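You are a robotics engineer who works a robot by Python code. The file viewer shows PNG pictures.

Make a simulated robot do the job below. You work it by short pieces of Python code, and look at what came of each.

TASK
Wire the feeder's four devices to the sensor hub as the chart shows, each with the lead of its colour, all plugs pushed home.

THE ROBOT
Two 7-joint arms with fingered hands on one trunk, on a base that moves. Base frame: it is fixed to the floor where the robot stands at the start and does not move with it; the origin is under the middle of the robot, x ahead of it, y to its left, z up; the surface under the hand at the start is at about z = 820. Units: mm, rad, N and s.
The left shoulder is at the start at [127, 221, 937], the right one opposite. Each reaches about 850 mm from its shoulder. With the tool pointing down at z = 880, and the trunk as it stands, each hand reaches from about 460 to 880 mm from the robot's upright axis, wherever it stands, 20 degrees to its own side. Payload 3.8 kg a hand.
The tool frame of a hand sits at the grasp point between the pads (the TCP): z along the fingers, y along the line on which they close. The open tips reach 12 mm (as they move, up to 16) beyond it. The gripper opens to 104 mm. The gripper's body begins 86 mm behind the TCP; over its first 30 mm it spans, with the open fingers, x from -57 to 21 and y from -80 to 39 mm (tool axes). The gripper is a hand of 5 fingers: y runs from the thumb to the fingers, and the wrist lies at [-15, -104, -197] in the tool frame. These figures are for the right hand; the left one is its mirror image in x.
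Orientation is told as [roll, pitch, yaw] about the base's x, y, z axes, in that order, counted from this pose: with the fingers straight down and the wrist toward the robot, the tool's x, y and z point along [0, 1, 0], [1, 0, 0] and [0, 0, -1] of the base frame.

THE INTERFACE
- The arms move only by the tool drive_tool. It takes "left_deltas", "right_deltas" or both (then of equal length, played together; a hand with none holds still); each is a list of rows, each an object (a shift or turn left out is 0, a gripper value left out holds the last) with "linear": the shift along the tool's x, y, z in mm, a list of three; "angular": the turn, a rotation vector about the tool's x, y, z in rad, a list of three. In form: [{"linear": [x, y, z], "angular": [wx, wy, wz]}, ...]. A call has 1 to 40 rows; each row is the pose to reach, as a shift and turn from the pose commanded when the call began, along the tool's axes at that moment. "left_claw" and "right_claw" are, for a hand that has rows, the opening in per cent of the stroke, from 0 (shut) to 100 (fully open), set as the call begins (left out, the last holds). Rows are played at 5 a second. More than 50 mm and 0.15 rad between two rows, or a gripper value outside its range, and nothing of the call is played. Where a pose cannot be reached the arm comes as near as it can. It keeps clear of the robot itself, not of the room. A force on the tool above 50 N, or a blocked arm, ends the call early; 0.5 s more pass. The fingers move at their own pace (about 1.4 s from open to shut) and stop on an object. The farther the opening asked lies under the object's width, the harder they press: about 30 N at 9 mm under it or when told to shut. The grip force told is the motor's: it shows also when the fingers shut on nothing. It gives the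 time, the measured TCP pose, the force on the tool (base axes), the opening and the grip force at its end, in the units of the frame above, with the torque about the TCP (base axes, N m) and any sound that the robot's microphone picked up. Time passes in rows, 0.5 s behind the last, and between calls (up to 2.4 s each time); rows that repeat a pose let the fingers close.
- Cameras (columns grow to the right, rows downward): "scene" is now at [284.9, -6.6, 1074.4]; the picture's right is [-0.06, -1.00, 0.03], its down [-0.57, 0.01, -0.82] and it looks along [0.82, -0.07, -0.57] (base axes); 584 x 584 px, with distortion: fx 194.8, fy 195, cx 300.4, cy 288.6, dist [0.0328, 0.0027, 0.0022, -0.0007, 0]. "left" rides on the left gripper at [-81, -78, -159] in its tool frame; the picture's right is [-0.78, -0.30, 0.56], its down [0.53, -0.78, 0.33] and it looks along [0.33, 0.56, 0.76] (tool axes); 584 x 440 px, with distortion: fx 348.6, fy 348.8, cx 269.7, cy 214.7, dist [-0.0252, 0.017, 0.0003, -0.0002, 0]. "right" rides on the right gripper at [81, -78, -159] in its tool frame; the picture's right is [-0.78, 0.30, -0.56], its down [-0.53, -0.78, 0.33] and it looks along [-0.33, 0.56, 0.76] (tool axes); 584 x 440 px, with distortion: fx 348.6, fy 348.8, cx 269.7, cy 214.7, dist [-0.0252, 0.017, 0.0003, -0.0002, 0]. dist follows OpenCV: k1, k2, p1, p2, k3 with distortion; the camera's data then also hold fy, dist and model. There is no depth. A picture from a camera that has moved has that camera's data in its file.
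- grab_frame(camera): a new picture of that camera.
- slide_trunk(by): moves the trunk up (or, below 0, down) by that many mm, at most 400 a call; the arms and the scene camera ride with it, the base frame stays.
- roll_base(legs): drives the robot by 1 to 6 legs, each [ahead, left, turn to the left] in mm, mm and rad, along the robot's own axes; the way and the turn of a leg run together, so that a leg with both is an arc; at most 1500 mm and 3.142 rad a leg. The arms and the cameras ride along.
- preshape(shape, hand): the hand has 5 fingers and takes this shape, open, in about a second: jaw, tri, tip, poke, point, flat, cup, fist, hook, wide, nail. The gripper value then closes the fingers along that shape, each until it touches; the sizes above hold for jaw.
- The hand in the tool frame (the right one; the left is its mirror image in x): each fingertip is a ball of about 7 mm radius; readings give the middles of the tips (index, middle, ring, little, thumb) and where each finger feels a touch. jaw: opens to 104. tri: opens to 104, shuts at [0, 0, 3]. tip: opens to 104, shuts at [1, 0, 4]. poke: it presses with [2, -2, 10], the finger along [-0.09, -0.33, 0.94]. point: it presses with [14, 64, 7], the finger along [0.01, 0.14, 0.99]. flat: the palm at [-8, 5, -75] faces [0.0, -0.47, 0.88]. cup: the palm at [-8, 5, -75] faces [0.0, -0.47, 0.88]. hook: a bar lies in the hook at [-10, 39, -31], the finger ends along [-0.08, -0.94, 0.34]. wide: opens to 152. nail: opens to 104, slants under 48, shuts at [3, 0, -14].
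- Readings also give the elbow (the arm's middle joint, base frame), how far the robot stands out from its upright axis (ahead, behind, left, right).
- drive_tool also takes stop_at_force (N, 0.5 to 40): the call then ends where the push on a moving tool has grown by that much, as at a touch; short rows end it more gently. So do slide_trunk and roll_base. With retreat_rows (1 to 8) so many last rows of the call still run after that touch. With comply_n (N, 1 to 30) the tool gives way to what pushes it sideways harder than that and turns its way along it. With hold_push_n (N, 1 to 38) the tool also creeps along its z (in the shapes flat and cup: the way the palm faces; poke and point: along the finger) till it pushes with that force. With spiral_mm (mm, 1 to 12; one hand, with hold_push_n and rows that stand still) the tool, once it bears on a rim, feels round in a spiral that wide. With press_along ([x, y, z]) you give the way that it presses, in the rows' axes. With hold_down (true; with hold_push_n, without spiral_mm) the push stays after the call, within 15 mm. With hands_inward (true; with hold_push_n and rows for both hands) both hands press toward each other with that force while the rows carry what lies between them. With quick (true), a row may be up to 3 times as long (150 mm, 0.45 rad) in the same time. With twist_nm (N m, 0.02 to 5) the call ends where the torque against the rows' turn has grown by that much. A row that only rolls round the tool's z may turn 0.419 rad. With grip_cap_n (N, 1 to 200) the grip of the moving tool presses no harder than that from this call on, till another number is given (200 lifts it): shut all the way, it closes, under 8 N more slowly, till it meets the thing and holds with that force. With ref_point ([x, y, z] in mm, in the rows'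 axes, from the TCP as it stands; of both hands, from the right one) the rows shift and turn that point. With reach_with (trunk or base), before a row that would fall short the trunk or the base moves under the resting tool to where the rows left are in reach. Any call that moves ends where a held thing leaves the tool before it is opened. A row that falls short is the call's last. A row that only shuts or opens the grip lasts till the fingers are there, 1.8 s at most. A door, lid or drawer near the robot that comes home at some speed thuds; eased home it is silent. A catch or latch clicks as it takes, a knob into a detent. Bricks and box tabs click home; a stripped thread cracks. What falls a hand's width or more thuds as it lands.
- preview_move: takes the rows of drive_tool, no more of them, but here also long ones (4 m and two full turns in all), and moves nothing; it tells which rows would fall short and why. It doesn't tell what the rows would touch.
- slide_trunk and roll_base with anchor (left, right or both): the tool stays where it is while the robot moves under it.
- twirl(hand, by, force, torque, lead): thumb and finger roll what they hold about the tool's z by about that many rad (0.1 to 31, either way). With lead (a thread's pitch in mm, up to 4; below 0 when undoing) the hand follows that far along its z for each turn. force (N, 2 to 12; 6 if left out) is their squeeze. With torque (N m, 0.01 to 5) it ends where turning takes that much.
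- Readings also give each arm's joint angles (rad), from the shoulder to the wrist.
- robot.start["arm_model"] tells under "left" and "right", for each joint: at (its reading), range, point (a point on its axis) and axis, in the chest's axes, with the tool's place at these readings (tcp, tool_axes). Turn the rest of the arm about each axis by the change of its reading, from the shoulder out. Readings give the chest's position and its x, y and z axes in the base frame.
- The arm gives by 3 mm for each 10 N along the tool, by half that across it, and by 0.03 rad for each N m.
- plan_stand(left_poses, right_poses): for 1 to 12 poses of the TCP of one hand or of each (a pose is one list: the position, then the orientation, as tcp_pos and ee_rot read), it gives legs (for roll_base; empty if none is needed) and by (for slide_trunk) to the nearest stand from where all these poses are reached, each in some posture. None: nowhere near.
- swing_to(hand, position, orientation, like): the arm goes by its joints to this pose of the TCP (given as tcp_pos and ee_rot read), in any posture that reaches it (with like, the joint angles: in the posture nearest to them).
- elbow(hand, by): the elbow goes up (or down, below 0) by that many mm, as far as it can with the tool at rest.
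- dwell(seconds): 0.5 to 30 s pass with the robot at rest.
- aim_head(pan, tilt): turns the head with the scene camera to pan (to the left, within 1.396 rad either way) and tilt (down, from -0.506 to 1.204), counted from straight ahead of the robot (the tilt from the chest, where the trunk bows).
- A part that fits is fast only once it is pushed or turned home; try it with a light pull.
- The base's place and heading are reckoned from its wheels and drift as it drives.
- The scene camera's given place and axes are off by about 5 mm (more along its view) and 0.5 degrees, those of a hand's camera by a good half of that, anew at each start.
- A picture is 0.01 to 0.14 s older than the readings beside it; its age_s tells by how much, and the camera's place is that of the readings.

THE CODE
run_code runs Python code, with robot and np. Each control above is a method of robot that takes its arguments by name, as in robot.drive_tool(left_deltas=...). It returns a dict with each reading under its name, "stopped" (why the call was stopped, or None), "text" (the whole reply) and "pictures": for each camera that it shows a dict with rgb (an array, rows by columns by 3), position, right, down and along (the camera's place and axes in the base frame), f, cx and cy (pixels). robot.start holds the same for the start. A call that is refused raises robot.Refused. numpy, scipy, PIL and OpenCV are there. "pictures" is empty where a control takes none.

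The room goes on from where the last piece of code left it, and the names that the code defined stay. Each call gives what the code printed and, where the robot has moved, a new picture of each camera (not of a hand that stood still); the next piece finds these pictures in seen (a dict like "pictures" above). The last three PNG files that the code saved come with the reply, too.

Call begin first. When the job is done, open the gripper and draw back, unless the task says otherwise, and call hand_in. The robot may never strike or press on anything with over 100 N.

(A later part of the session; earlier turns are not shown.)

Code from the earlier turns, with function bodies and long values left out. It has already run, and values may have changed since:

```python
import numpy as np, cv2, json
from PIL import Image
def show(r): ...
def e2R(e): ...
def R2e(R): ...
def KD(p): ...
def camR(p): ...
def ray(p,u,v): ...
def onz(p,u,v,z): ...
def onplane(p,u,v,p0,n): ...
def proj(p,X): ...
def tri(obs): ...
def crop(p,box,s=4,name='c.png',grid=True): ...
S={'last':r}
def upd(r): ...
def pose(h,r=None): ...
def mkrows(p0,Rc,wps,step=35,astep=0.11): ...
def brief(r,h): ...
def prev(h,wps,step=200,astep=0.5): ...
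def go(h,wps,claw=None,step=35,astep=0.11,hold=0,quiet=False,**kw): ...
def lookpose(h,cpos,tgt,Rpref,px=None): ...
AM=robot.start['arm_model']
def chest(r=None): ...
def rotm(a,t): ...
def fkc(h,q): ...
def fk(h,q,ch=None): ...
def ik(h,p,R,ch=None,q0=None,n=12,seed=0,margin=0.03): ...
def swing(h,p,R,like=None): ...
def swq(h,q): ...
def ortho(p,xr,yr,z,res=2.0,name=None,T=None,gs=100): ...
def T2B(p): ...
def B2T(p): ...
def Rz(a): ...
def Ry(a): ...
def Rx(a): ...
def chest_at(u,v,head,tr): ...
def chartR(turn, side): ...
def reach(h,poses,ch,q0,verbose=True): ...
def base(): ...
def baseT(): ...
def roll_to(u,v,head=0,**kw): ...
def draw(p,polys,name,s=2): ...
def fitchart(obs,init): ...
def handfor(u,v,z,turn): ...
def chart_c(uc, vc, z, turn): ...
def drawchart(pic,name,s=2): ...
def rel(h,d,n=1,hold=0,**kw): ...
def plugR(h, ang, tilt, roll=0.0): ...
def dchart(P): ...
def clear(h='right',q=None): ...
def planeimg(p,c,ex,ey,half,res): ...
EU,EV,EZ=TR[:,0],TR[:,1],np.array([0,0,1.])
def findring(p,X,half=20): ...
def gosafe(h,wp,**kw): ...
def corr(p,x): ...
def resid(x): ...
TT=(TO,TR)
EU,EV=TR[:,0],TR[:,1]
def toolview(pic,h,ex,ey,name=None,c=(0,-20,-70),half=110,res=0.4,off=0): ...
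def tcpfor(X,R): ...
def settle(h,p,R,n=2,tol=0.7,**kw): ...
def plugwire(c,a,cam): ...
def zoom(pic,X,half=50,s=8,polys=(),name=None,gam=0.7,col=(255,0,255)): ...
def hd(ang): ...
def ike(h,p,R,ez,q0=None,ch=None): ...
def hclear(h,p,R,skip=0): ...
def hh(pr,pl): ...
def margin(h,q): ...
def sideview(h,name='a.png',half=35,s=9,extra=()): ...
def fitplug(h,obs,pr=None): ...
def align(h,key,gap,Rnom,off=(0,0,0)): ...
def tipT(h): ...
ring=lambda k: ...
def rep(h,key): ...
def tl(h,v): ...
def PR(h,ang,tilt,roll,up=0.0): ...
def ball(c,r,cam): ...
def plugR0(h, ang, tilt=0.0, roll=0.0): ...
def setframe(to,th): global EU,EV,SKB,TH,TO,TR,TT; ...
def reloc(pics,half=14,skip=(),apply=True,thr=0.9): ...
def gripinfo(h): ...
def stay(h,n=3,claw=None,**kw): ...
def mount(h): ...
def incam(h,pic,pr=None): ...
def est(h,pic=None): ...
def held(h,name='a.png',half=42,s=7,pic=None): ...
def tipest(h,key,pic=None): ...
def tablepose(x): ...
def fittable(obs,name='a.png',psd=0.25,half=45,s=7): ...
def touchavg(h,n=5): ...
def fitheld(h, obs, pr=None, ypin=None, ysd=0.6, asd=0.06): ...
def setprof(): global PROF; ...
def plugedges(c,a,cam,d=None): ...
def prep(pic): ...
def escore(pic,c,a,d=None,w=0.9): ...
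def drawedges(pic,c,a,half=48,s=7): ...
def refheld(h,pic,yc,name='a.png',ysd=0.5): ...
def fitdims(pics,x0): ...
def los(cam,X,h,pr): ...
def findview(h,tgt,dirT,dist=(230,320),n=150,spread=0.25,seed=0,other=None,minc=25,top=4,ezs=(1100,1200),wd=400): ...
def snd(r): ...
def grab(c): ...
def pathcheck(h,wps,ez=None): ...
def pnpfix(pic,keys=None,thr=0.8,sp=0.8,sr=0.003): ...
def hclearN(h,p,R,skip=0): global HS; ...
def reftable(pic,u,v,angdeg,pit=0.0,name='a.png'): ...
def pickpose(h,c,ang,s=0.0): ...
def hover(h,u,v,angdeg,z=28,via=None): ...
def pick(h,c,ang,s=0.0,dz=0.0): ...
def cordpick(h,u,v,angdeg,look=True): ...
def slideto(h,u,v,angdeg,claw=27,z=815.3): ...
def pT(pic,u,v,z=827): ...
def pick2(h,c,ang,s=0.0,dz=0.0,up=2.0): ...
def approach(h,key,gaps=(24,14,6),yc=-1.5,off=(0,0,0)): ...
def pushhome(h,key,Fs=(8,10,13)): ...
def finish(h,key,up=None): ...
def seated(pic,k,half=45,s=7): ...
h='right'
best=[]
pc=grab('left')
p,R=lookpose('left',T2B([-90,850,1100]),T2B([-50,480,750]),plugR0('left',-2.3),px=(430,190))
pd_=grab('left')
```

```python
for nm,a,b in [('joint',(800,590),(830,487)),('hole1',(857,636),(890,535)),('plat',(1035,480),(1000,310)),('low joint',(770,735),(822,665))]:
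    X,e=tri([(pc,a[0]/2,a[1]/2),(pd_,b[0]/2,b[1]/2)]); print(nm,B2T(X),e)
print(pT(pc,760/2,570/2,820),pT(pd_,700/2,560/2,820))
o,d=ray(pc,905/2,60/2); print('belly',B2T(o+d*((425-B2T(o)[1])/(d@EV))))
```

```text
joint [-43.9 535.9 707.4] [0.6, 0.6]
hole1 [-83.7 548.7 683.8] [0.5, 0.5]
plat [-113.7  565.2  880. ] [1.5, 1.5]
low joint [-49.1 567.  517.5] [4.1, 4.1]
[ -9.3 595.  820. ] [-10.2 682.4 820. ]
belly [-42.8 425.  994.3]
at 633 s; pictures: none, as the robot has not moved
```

```python
r=gosafe('left',[(T2B([80,780,1050]),plugR0('left',-1.9)),(T2B([170,800,1180]),plugR0('left',-1.4))],step=30)
r=gosafe('right',[(T2B([400,360,1080]),plugR0('right',1.0))],step=30)
r=upd(robot.slide_trunk(by=-65)); print(r['stopped'],B2T(r['chest position']),r['chest axes'],B2T(r['right_tcp_pos']),B2T(r['left_tcp_pos']),clear())
p,R=pickpose(h,T2B([528,313,827]),np.radians(22))
wps=[(T2B([510,320,980]),R),(p+[0,0,45],R)]
pathcheck(h,wps+[(p,R)]); prev(h,wps+[(p,R)]); print(hclearN(h,p,R,2))
```

```text
left [ 169.4  798.6 1182.6] F [0.1, -0.4, -1.0] open 28.1 None [1.714, 1.62, -0.623, 2.124, 1.656, -1.843, 0.663] [-121.9  933.7 1146.5]
right [ 400.1  361.  1079.7] F [0.3, 0.0, -0.3] open 25.0 None [2.304, 0.326, -1.843, 1.457, 1.466, -1.595, 1.614] {'elbow': [119.0, 133.0, 1265.0], 'ce': 252, 'cf': 285, 'cw': 521}
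None [-139.1  421.4 1056.1] [[0.9599, 0.0956, -0.2637], [-0.0992, 0.9951, -0.0001], [0.2624, 0.0263, 0.9646]] [ 399.2  360.5 1017.7] [ 167.2  799.3 1119.2] {'elbow': [179.0, 125.0, 1092.0], 'ce': 159, 'cf': 192, 'cw': 488}
{'hub': 54, 'ik': np.float64(-0.001), 'wall': 67, 'table': -8} [2.06, -0.17, -2.56, 0.6, 1.93, -1.39, 1.84]
every row is in reach
right fingertips at the last pose, as now bent (base frame): [[977.0, 42.0, 824.0], [955.0, 58.0, 857.0], [939.0, 53.0, 865.0], [928.0, 49.0, 871.0], [957.0, 77.0, 825.0]]
{'table': (0, 2), 'hub': (54, 19), 'wall': (67, 23)}
at 639 s; pictures: scene, right, left
```

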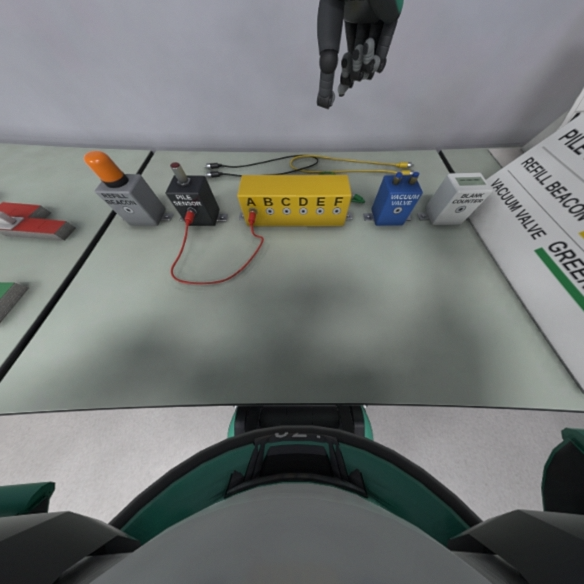

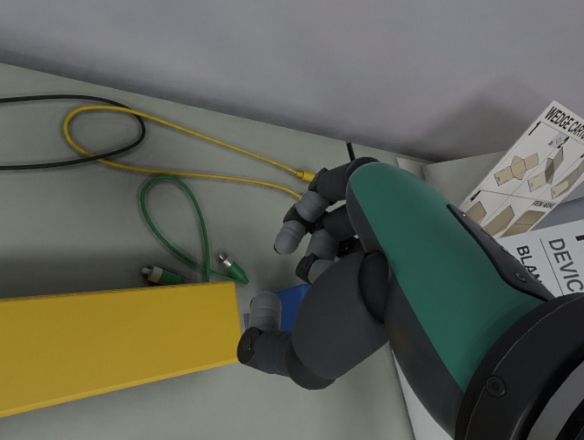

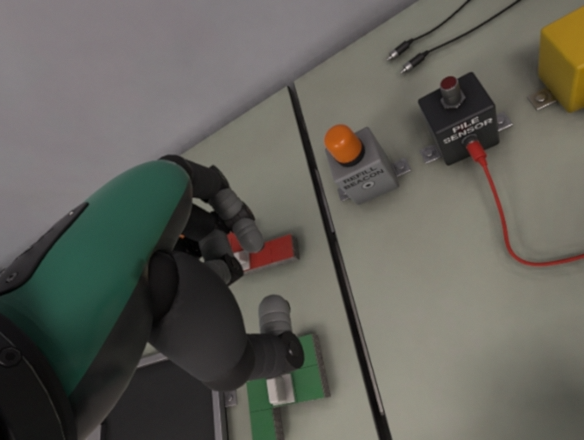

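```python
r=gosafe(h,wps,step=25,astep=0.09,claw=22,hold=1)
pB=grab(h); im=ortho(pB,(440,620),(230,410),822,res=0.25,T=TT,gs=20)
Image.fromarray(im).save('a.png')
```

```text
right [525.3 309.  855.3] F [0.5, -0.4, 0.8] open 22.7 None [1.894, -0.002, -1.674, 0.649, 1.054, -1.714, 1.792] {'elbow': [195.0, 228.0, 1057.0], 'ce': 232, 'cf': 265, 'cw': 407}
at 642 s; pictures: scene, right, a.png
```

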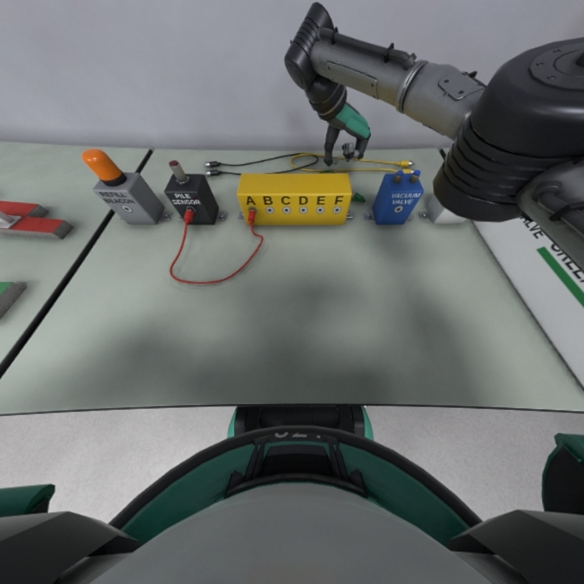

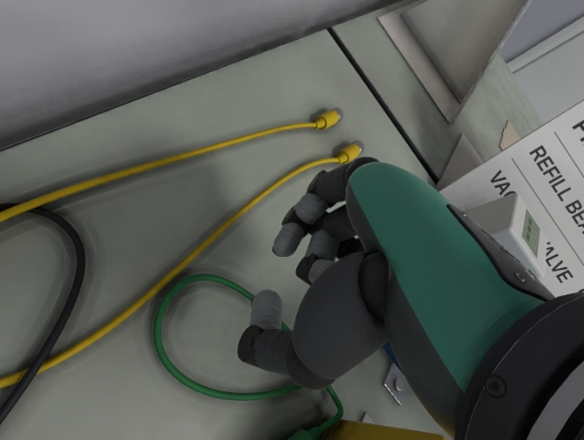

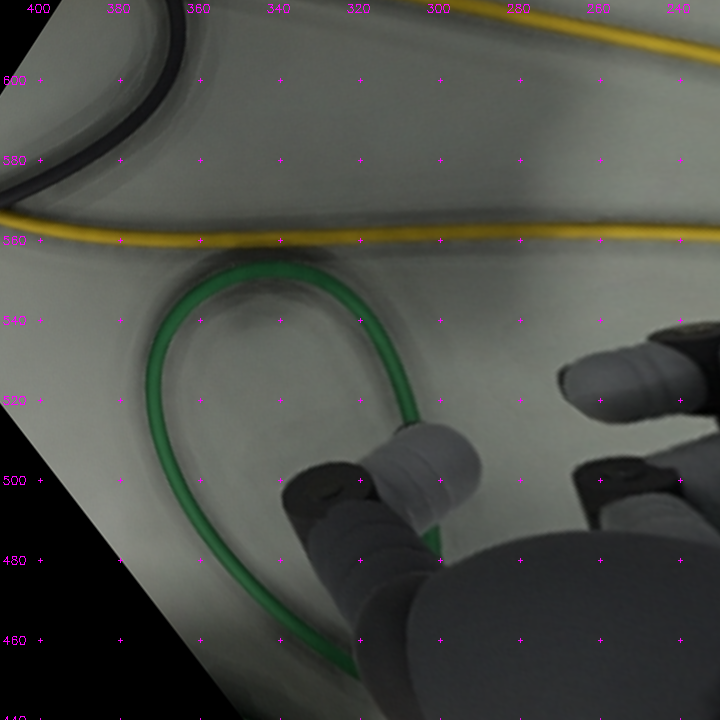

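```python
cordpick(h,535,315,27)
T=touchavg(h,2)
pic=grab(h); Image.fromarray(zoom(pic,pose(h)[0]+EZ*12,70,6)).save('a.png')
```

```text
tcp [532.8 315.5 813. ] grip 0.1 open 23.8 F [-0.1  0.3  0.3] | idx [2.9, 19.3, -14.1] None | thb [2.3, -18.1, -14.6] None | other [] stopped in row 8 (right hand): the force on the tool changed by as muc
tcp [532.6 315.8 813.1] grip 4.9 open 0.0 F [ 0.4 -0.2  2.9] | idx [4.1, 3.6, -13.7] [6.9, 8.0, -6.2] | thb [3.2, -10.3, -15.2] None | other [] None
tcp [533.7 315.2 825.3] grip 5.6 open 0.0 F [-0.1 -0.7  0. ] | idx [4.1, 3.6, -13.7] None | thb [3.2, -10.3, -15.2] None | other [] None
no touch
at 650 s; pictures: scene, right, a.png
```

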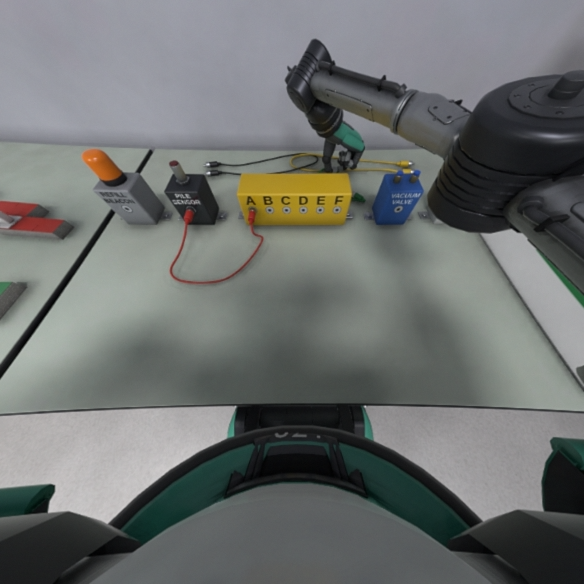

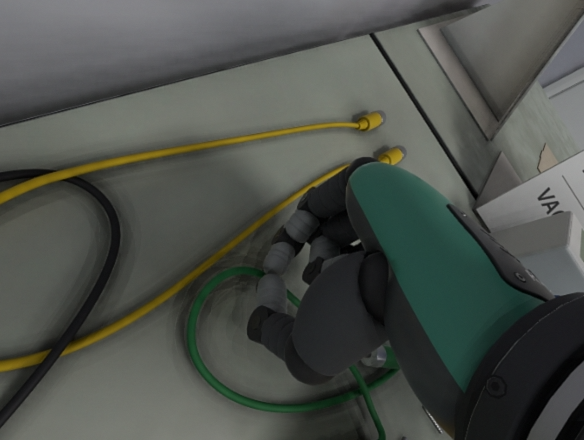

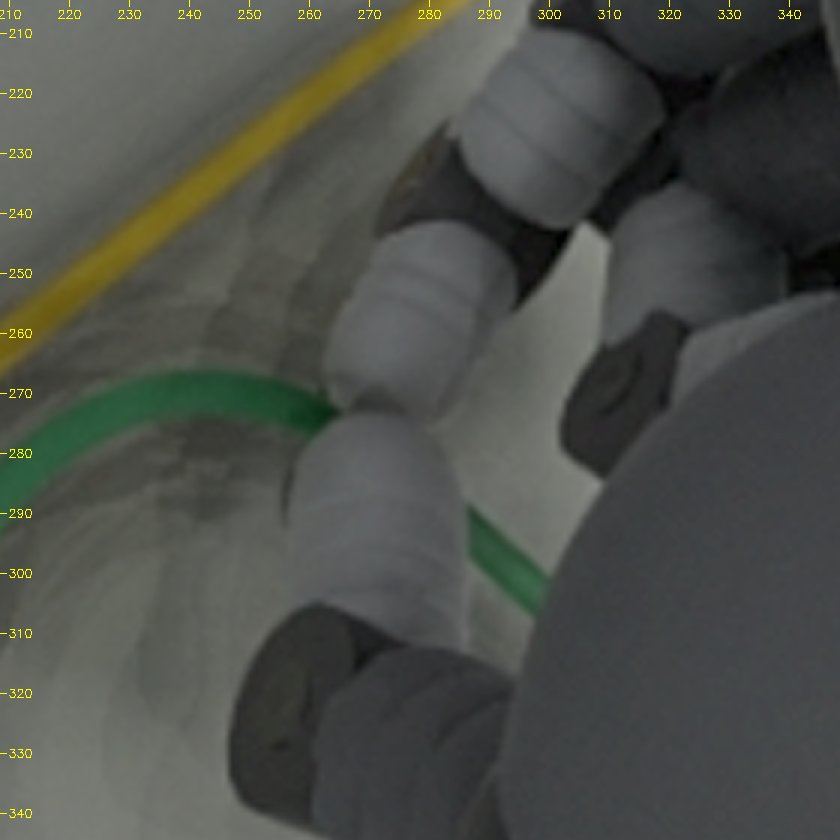

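```python
rel(h,[0,0,25],4,1); gripinfo(h)
pic=grab(h); Image.fromarray(zoom(pic,pose(h)[0]+EZ*12,70,6)).save('a.png')
```

```text
tcp [533.3 313.  851.7] grip 5.3 open 0.0 F [-0.1 -0.2 -0.5] | idx [4.1, 3.6, -13.7] None | thb [3.2, -10.3, -15.2] None | other [] None
at 652 s; pictures: scene, right, a.png
```

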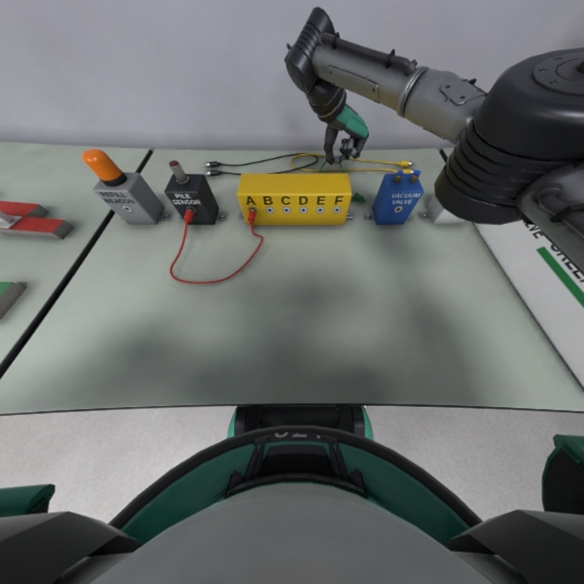

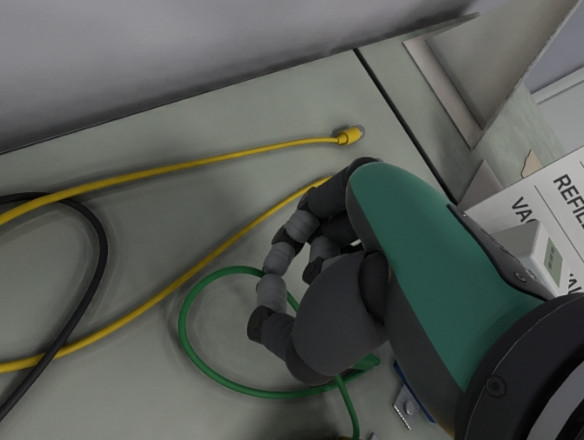

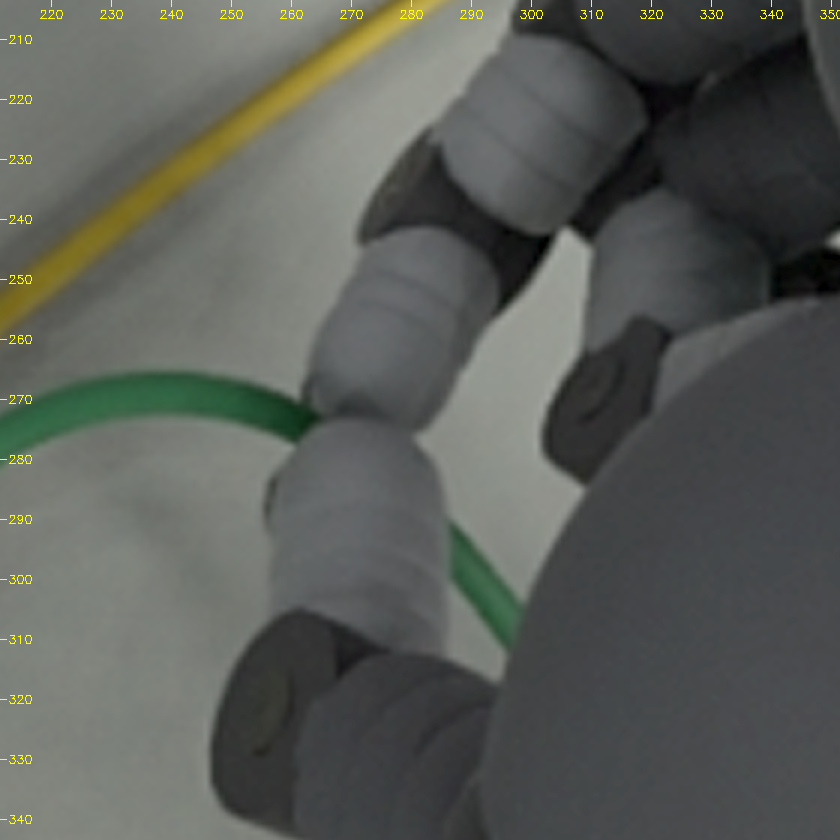

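```python
stay(h,5,claw=0,grip_cap_n=10); gripinfo(h); T=touchavg(h,2)
stay(h,5,claw=0,grip_cap_n=16); gripinfo(h); T=touchavg(h,2)
pic=grab(h); Image.fromarray(zoom(pic,pose(h)[0]+EZ*12,70,6)).save('a.png')
```

```text
tcp [533.3 313.2 851.4] grip 10.4 open 0.0 F [-0.  -0.   0.1] | idx [4.1, 3.6, -13.7] None | thb [3.2, -10.3, -15.2] None | other [] None
no touch
tcp [533.3 313.2 851.4] grip 16.1 open 0.0 F [-0.  -0.2 -0.5] | idx [4.4, 3.0, -13.3] None | thb [3.2, -9.2, -15.1] None | other [] None
no touch
at 656 s; pictures: scene, a.png
```

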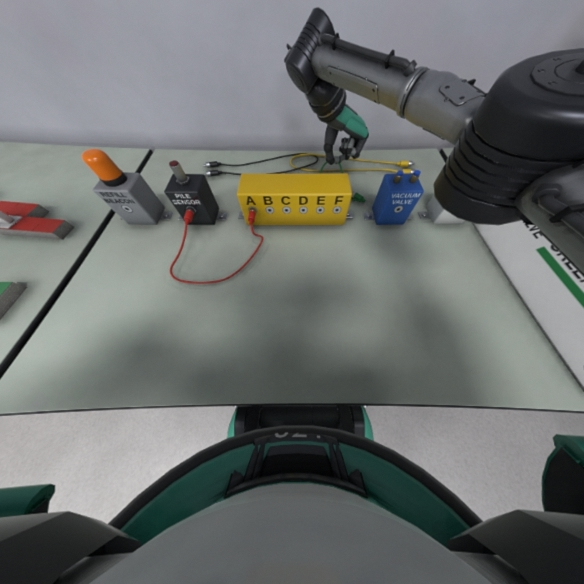

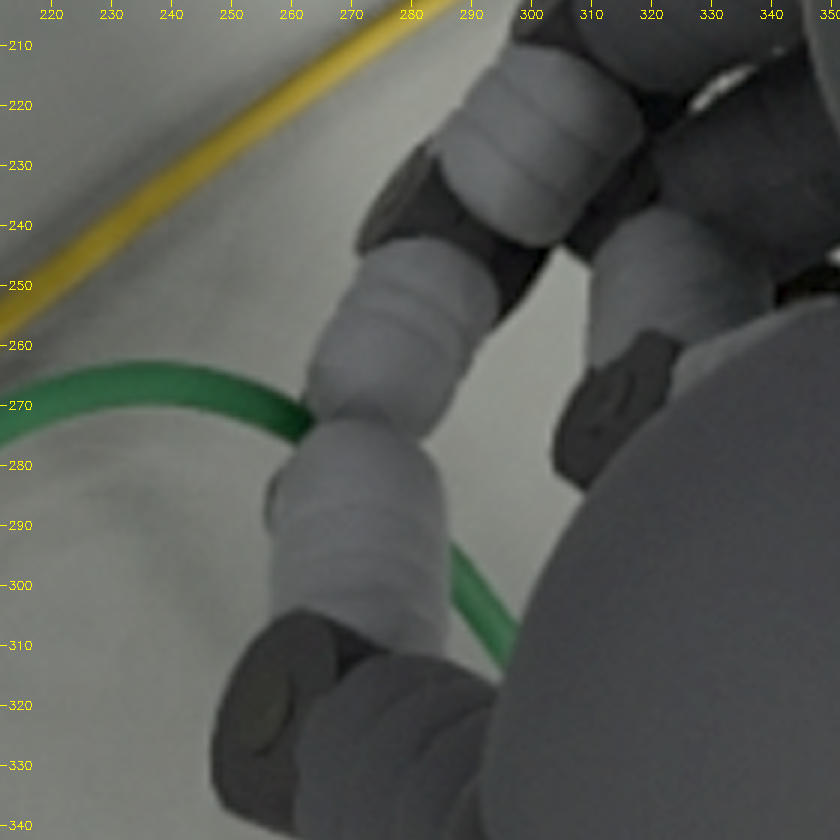

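```python
wps=[(T2B([510,305,930]),plugR0(h,0.4)),(T2B([480,290,1010]),plugR0(h,0.3))]
pathcheck(h,wps+[(T2B([460,280,1100]),plugR0(h,0.2))]); r=gosafe(h,wps,step=10,astep=0.04,hold=1); gripinfo(h)
ps=grab('scene'); crop(ps,(250,60,450,260),5,'a.png')
```

```text
{'table': 45, 'wall': 75, 'ik': np.float64(-0.002)} [2.44, -0.01, -2.02, 0.61, 1.6, -2.0, 1.71]
right [ 480.3  294.1 1008.8] F [0.3, 0.6, -0.8] open 0.0 None [2.161, 0.119, -1.597, 0.843, 1.159, -2.009, 1.801] {'elbow': [183.0, 194.0, 1133.0], 'ce': 239, 'cf': 272, 'cw': 471}
tcp [ 480.3  294.1 1008.8] grip 15.8 open 0.0 F [ 0.4  0.6 -0.8] | idx [4.4, 3.0, -13.3] None | thb [3.2, -9.2, -15.1] None | other [] None
at 660 s; pictures: scene, right, a.png
```

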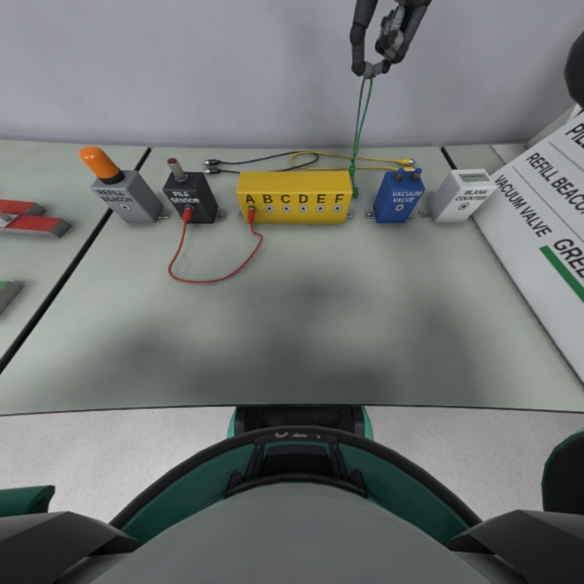

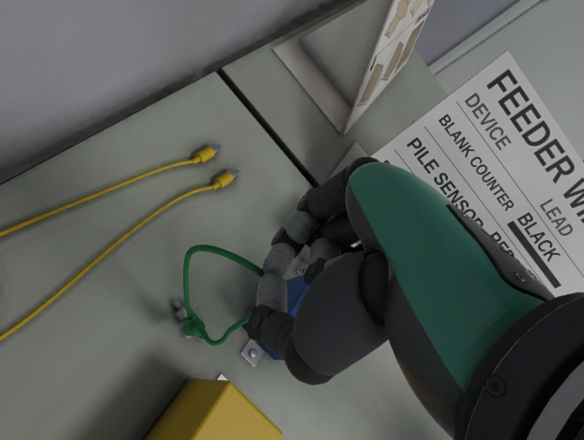

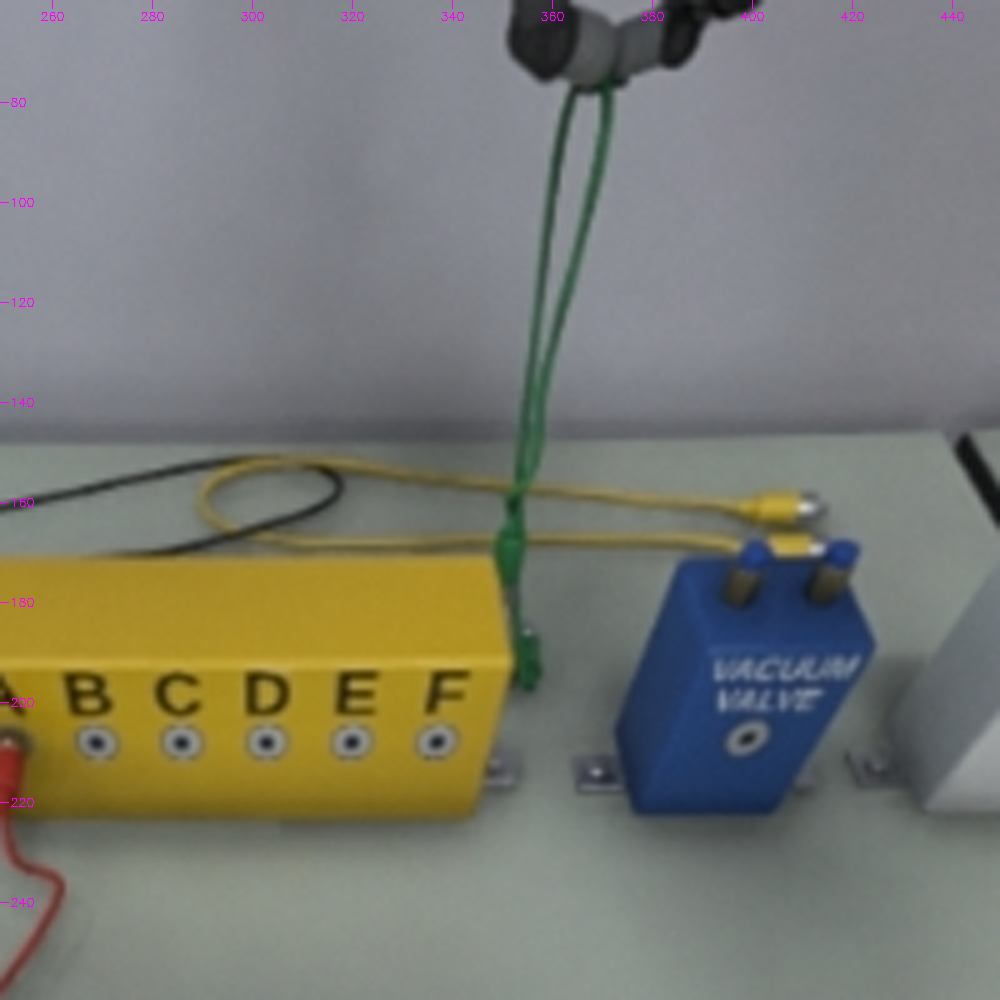

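```python
wps=[(T2B([465,282,1072]),plugR0(h,0.35))]
r=gosafe(h,wps,step=8,astep=0.04,hold=3); gripinfo(h)
ps=grab('scene'); crop(ps,(250,20,450,240),5,'a.png')
```

```text
right [ 465.1  279.7 1072. ] F [1.3, 0.2, -0.4] open 0.0 None [2.302, 0.15, -1.665, 0.853, 1.265, -2.025, 1.709] {'elbow': [165.0, 184.0, 1170.0], 'ce': 249, 'cf': 282, 'cw': 487}
tcp [ 465.1  279.7 1072. ] grip 16.3 open 0.0 F [ 0.3  0.2 -0.5] | idx [4.3, 2.2, -13.5] None | thb [3.2, -9.2, -15.1] None | other [] None
at 665 s; pictures: scene, right, a.png
```

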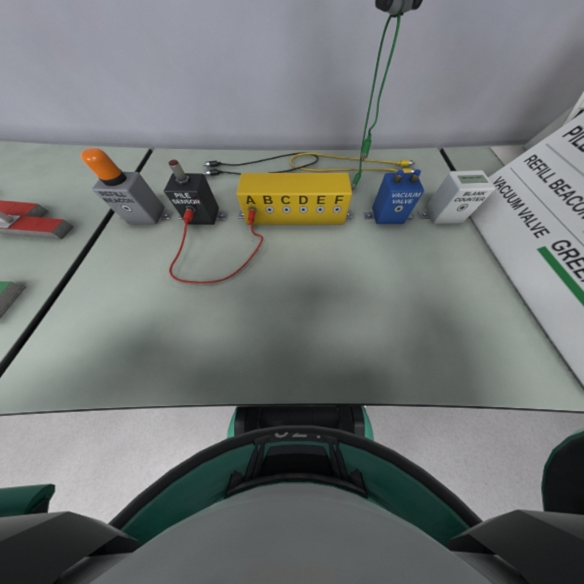

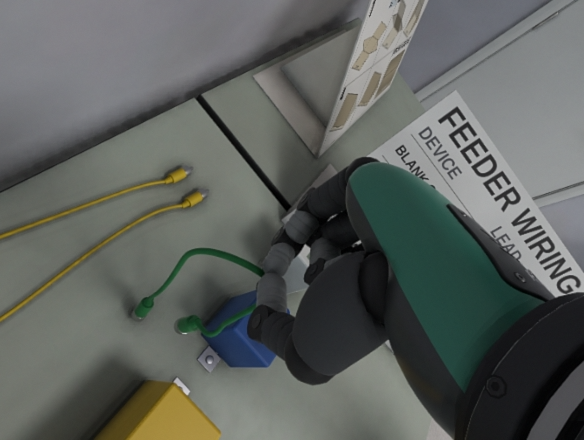

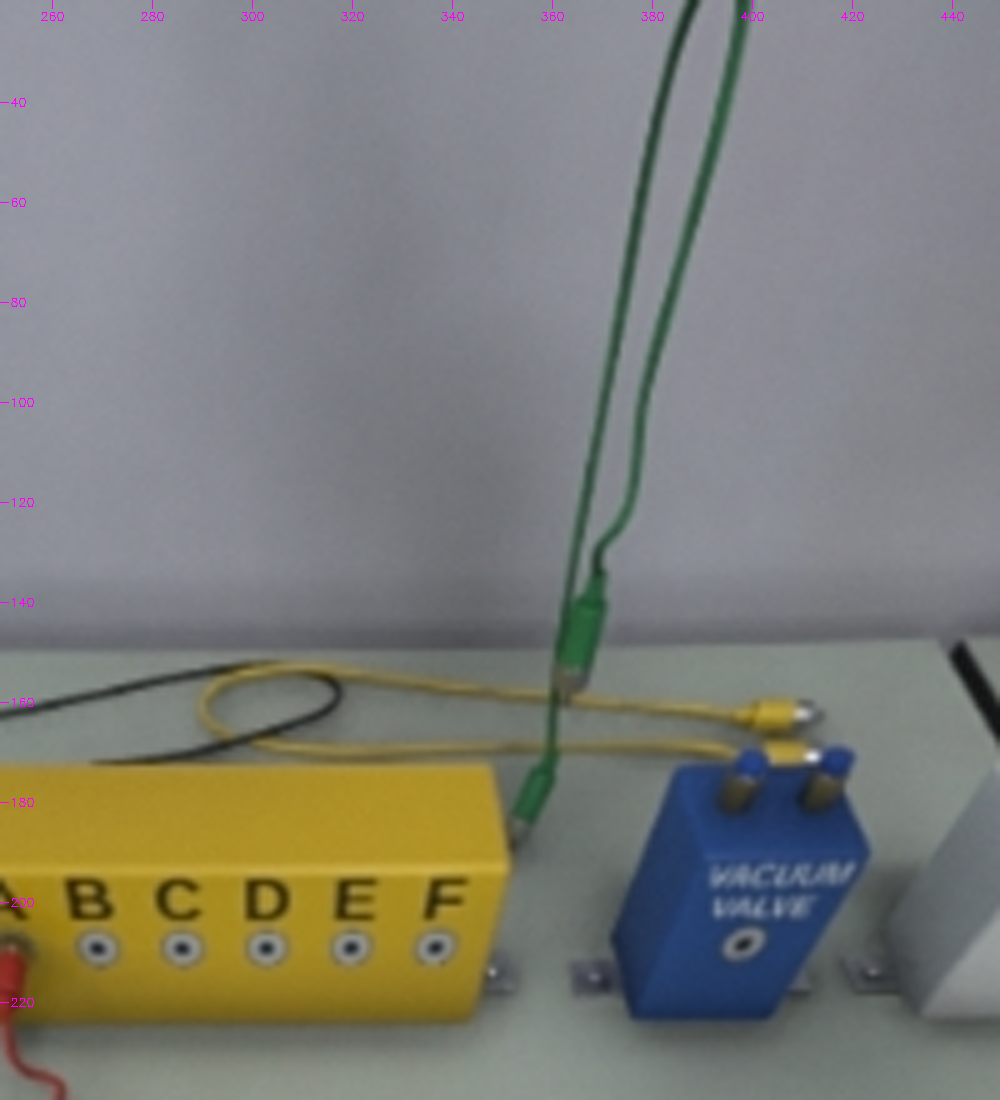

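```python
wps=[(T2B([460,275,1100]),plugR0(h,0.45)),(T2B([290,275,1100]),plugR0(h,0.6))]
pathcheck(h,wps); r=gosafe(h,wps,step=7,astep=0.04,hold=3); gripinfo(h)
upd(robot.aim_head(pan=-0.2,tilt=0.55)); ps=grab('scene'); Image.fromarray(ps['rgb']).resize((1168,1168),Image.BICUBIC).save('b.png')
```

```text
{'ik': np.float64(-0.002)} [2.72, 0.58, -1.8, 1.79, 1.74, -2.0, 1.97]
right [ 289.1  272.6 1100.1] F [0.3, -0.2, -0.4] open 0.0 None [2.695, 0.586, -1.772, 1.798, 1.723, -2.019, 1.979] {'elbow': [76.0, 61.0, 1235.0], 'ce': 176, 'cf': 209, 'cw': 483}
tcp [ 289.1  272.6 1100.1] grip 15.6 open 0.0 F [-0.   0.4 -0.6] | idx [4.5, 3.1, -12.9] None | thb [3.2, -9.2, -15.1] None | other [] None
at 675 s; pictures: scene, right, b.png
```

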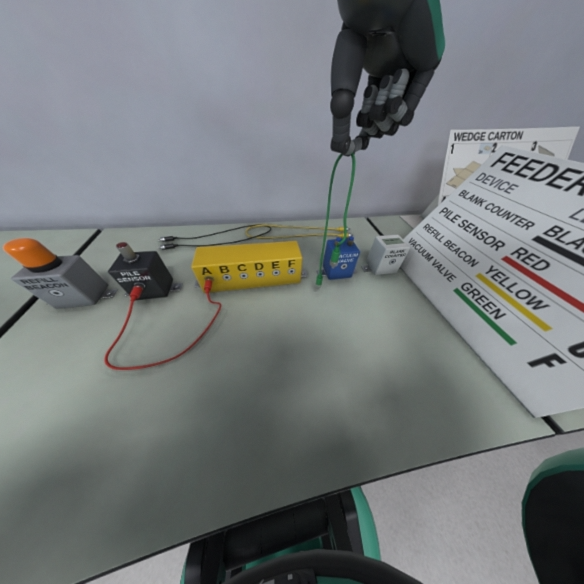

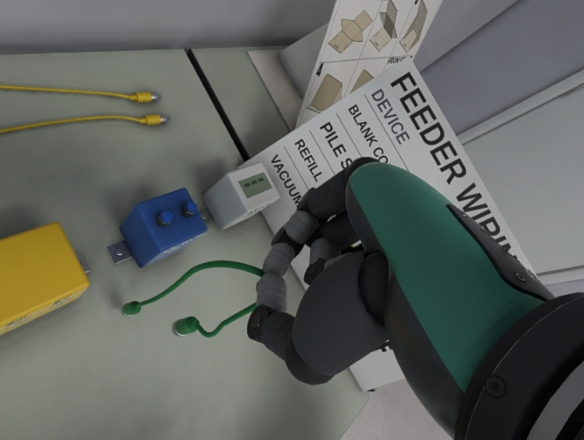

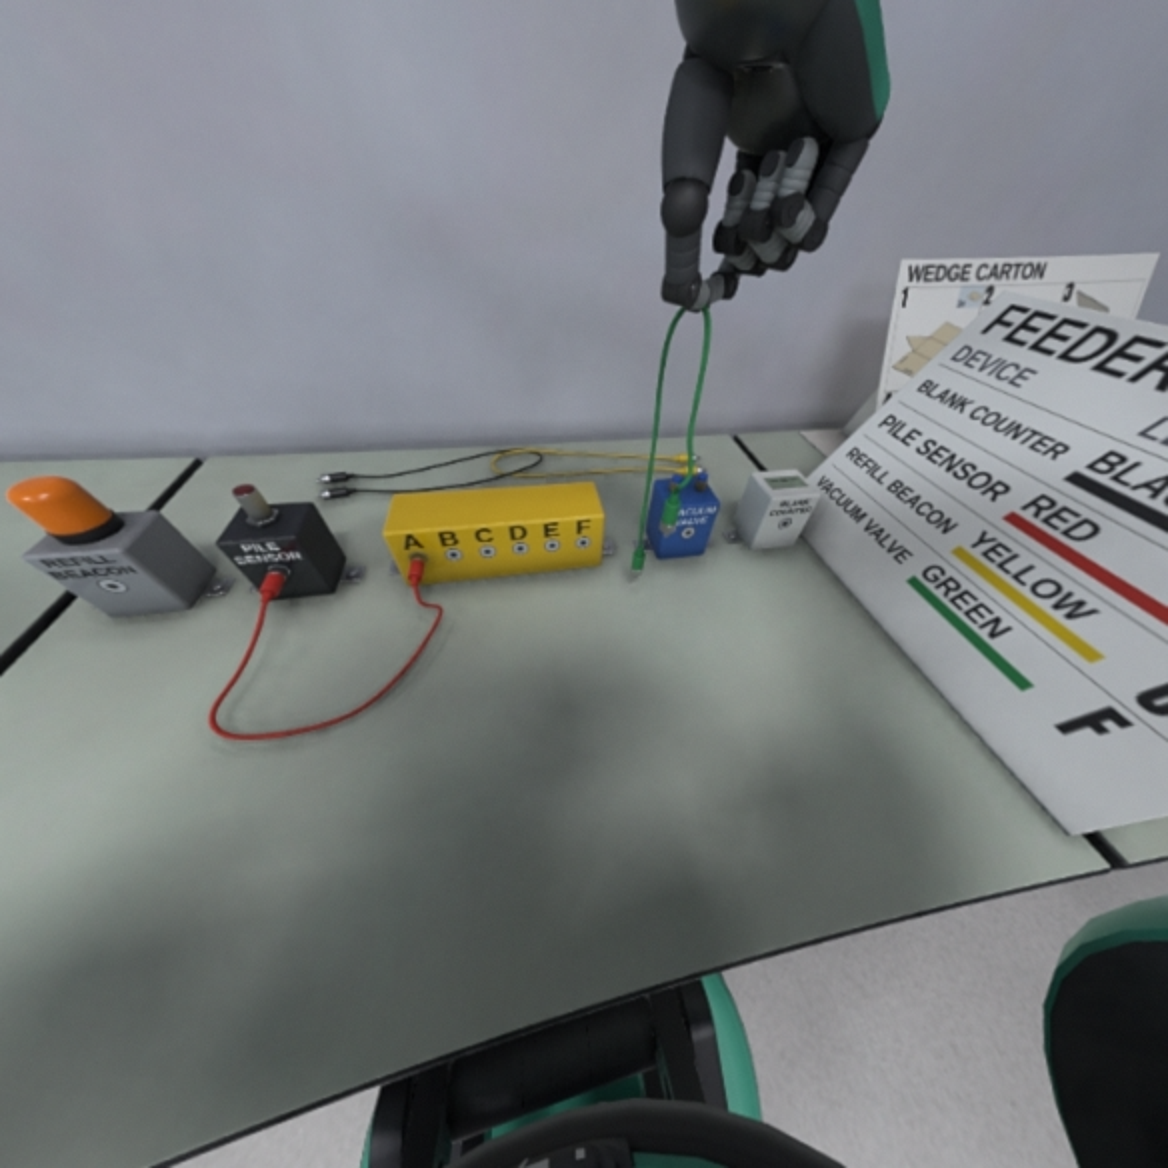

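```python
lay=[((240,385,1100),0.6),((232,375,1062),0.5),((170,340,1030),0.4),((125,320,985),0.35),((125,260,945),0.35),((132,200,880),0.35),((138,170,822),0.35)]
LW=[(T2B(p),plugR0(h,a)) for p,a in lay]
for bu,bv in [(-300,380),(-340,400)]:
    ch=chest_at(bu,bv,0,140); print(bu,bv)
    q=np.array(S['last']['right_joint angles'])
    for p,R in LW:
        q,e=ike(h,p,R,1200,q0=q,ch=ch); el=fk(h,q,ch)[2][3]; print(B2T(p),round(e,3),q.round(2).tolist(),B2T(el),round(dchart(el)-75))
print(AM['right']['range'])
```

```text
-300 380
[ 240.  385. 1100.] 0.001 [2.26, 0.06, -1.66, 1.23, 1.48, -2.0, 1.99] [  21.2  172.2 1248. ] 277
[ 232.  375. 1062.] 0.001 [2.22, 0.09, -1.71, 1.32, 1.51, -2.0, 2.15] [  27.5  162.7 1236.2] 263
[ 170.  340. 1030.] 0.001 [2.26, 0.25, -1.76, 1.67, 1.66, -2.0, 2.46] [  19.8  115.5 1244.4] 226
[125. 320. 985.] 0.001 [2.19, 0.34, -1.76, 1.9, 1.68, -2.0, 2.68] [  24.2   90.1 1224. ] 194
[125. 260. 945.] 0.0 [2.14, 0.53, -1.83, 2.07, 1.54, -1.95, 2.66] [  12.9   34.7 1200. ] 134
[132. 200. 880.] 0.0 [2.2, 0.66, -2.11, 2.15, 1.41, -1.73, 2.63] [  -7.2    0.6 1200. ] 108
[138. 170. 822.] 0.0 [2.22, 0.63, -2.34, 2.13, 1.31, -1.54, 2.66] [  -5.     3.8 1200. ] 110
-340 400
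[ 240.  385. 1100.] 0.001 [2.18, 0.05, -1.6, 1.09, 1.32, -2.0, 1.85] [  -8.7  194.2 1227.1] 287
[ 232.  375. 1062.] 0.0 [2.15, 0.09, -1.66, 1.19, 1.37, -2.0, 2.01] [  -4.1  182.3 1216.9] 271
[ 170.  340. 1030.] 0.001 [2.21, 0.28, -1.75, 1.57, 1.55, -2.0, 2.33] [ -14.5  127.6 1229.8] 231
[125. 320. 985.] 0.0 [2.16, 0.38, -1.76, 1.82, 1.57, -2.0, 2.54] [ -14.7   97.4 1212.4] 196
[125. 260. 945.] 0.0 [2.15, 0.56, -1.87, 1.97, 1.48, -1.91, 2.52] [ -31.3   46.6 1200. ] 149
[132. 200. 880.] 0.0 [2.21, 0.67, -2.15, 2.03, 1.37, -1.68, 2.5] [ -49.6   17.2 1200. ] 130
[138. 170. 822.] 0.0 [2.22, 0.63, -2.37, 2.0, 1.31, -1.48, 2.54] [ -45.9   22.5 1200. ] 133
[[-1.15192, 2.96706], [-0.40143, 2.56563], [-2.56563, 2.56563], [0.03491, 2.51327], [-2.86234, 2.86234], [-2.00713, 2.00713], [-3.00197, 3.00197]]
at 675 s; pictures: none, as the robot has not moved
```

```python
r=gosafe(h,[(T2B([262,330,1100]),plugR0(h,0.95))],step=8,astep=0.04,hold=1)
r=upd(robot.slide_trunk(by=65,anchor='right')); print(r['stopped'],B2T(r['chest position']),B2T(r['right_tcp_pos']))
r=roll_to(-320,410,anchor='right'); print(B2T(r['right_tcp_pos']),clear())
lay=[((240,385,1100),0.9),((232,378,1062),0.75),((170,340,1030),0.6),((125,320,985),0.5),((125,260,945),0.4),((132,200,880),0.35),((138,172,830),0.35)]
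LW=[(T2B(p),plugR0(h,a)) for p,a in lay]
pathcheck(h,LW); prev(h,LW);
```

```text
right [ 262.2  332.9 1099.5] F [1.1, -0.1, 0.4] open 0.0 None [2.693, 0.557, -1.663, 1.89, 1.745, -1.897, 1.824] {'elbow': [77.0, 69.0, 1239.0], 'ce': 185, 'cf': 218, 'cw': 508}
None [-162.3  419.5 1125.2] [ 263.5  331.6 1099.4]
base [-320.7  413.    -0. ] -0.011 None [631.0, 357.0, 580.0, 369.0]
[ 263.5  330.3 1101.2] {'elbow': [-29.0, 116.0, 1278.0], 'ce': 249, 'cf': 282, 'cw': 506}
{'ik': np.float64(-0.0), 'table': -3} [2.36, 0.53, -2.56, 2.06, 1.39, -1.33, 2.59]
every row is in reach
right fingertips at the last pose, as now bent (base frame): [[598.0, -119.0, 842.0], [584.0, -119.0, 888.0], [569.0, -126.0, 895.0], [557.0, -130.0, 899.0], [592.0, -109.0, 844.0]]
at 686 s; pictures: scene, right, left
```

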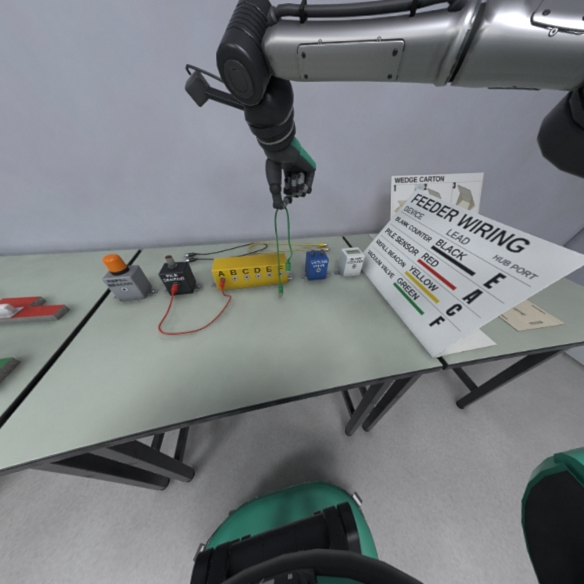

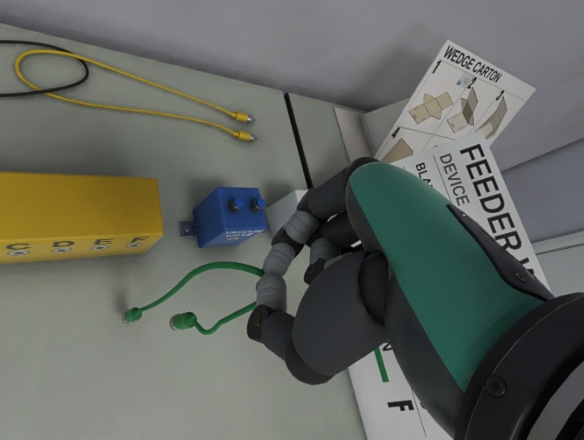

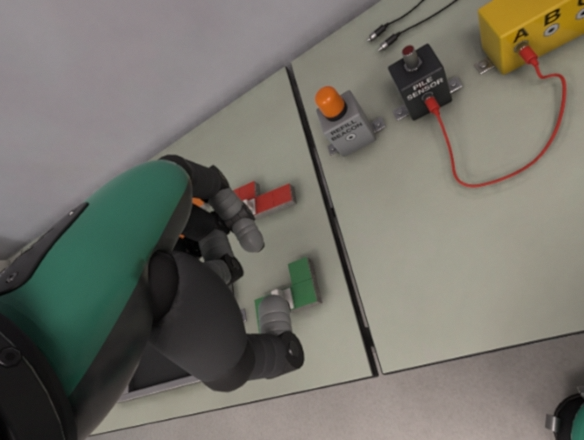

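```python
r=gosafe(h,LW[:4],step=8,astep=0.04,hold=1)
upd(robot.aim_head(pan=-0.1,tilt=0.7)); ps=grab('scene'); crop(ps,(180,80,420,360),4,'a.png')
```

```text
right [123.8 321.  982.8] F [0.3, 0.1, -1.1] open 0.0 None [2.344, 0.41, -1.958, 1.972, 1.639, -1.77, 2.461] {'elbow': [-28.0, 100.0, 1267.0], 'ce': 229, 'cf': 262, 'cw': 473}
at 697 s; pictures: scene, right, a.png
```

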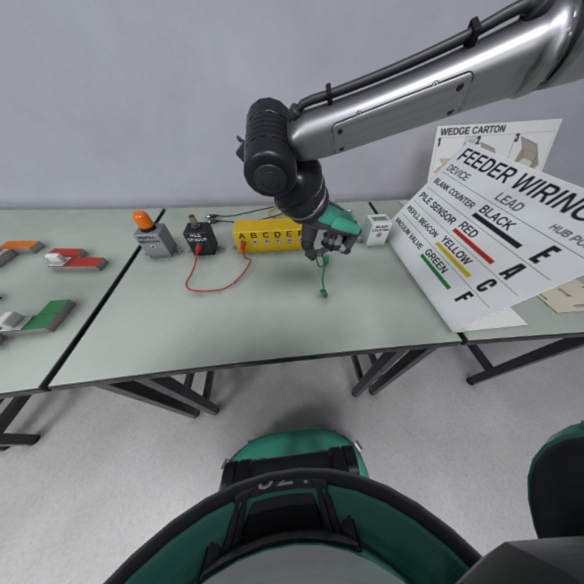

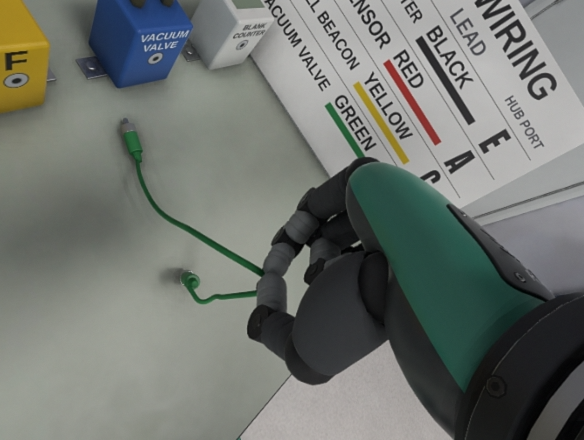

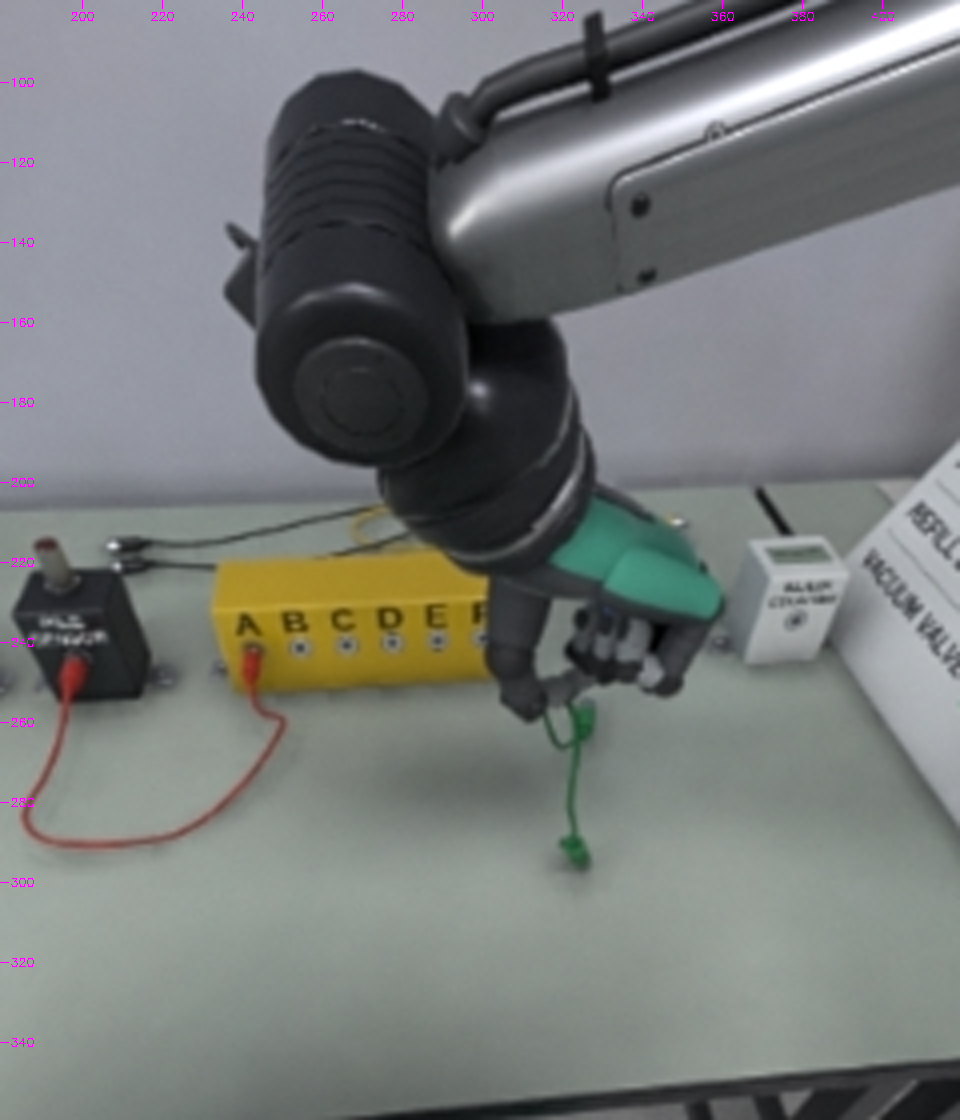

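```python
LW2=[(T2B(p),plugR0(h,a)) for p,a in [((122,305,965),0.5),((120,250,935),0.45),((125,195,890),0.4)]]
r=gosafe(h,LW2,step=8,astep=0.04,hold=1)
ps=grab('scene'); pic=grab(h); ortho(pic,(40,400),(60,460),827,res=0.5,name='a.png',T=TT,gs=50);
```

```text
right [126.3 194.5 891.7] F [-0.2, -0.1, 0.4] open 0.0 None [2.299, 0.733, -2.234, 2.152, 1.36, -1.639, 2.478] {'elbow': [-58.0, 13.0, 1221.0], 'ce': 143, 'cf': 176, 'cw': 323}
at 704 s; pictures: scene, right, a.png
```

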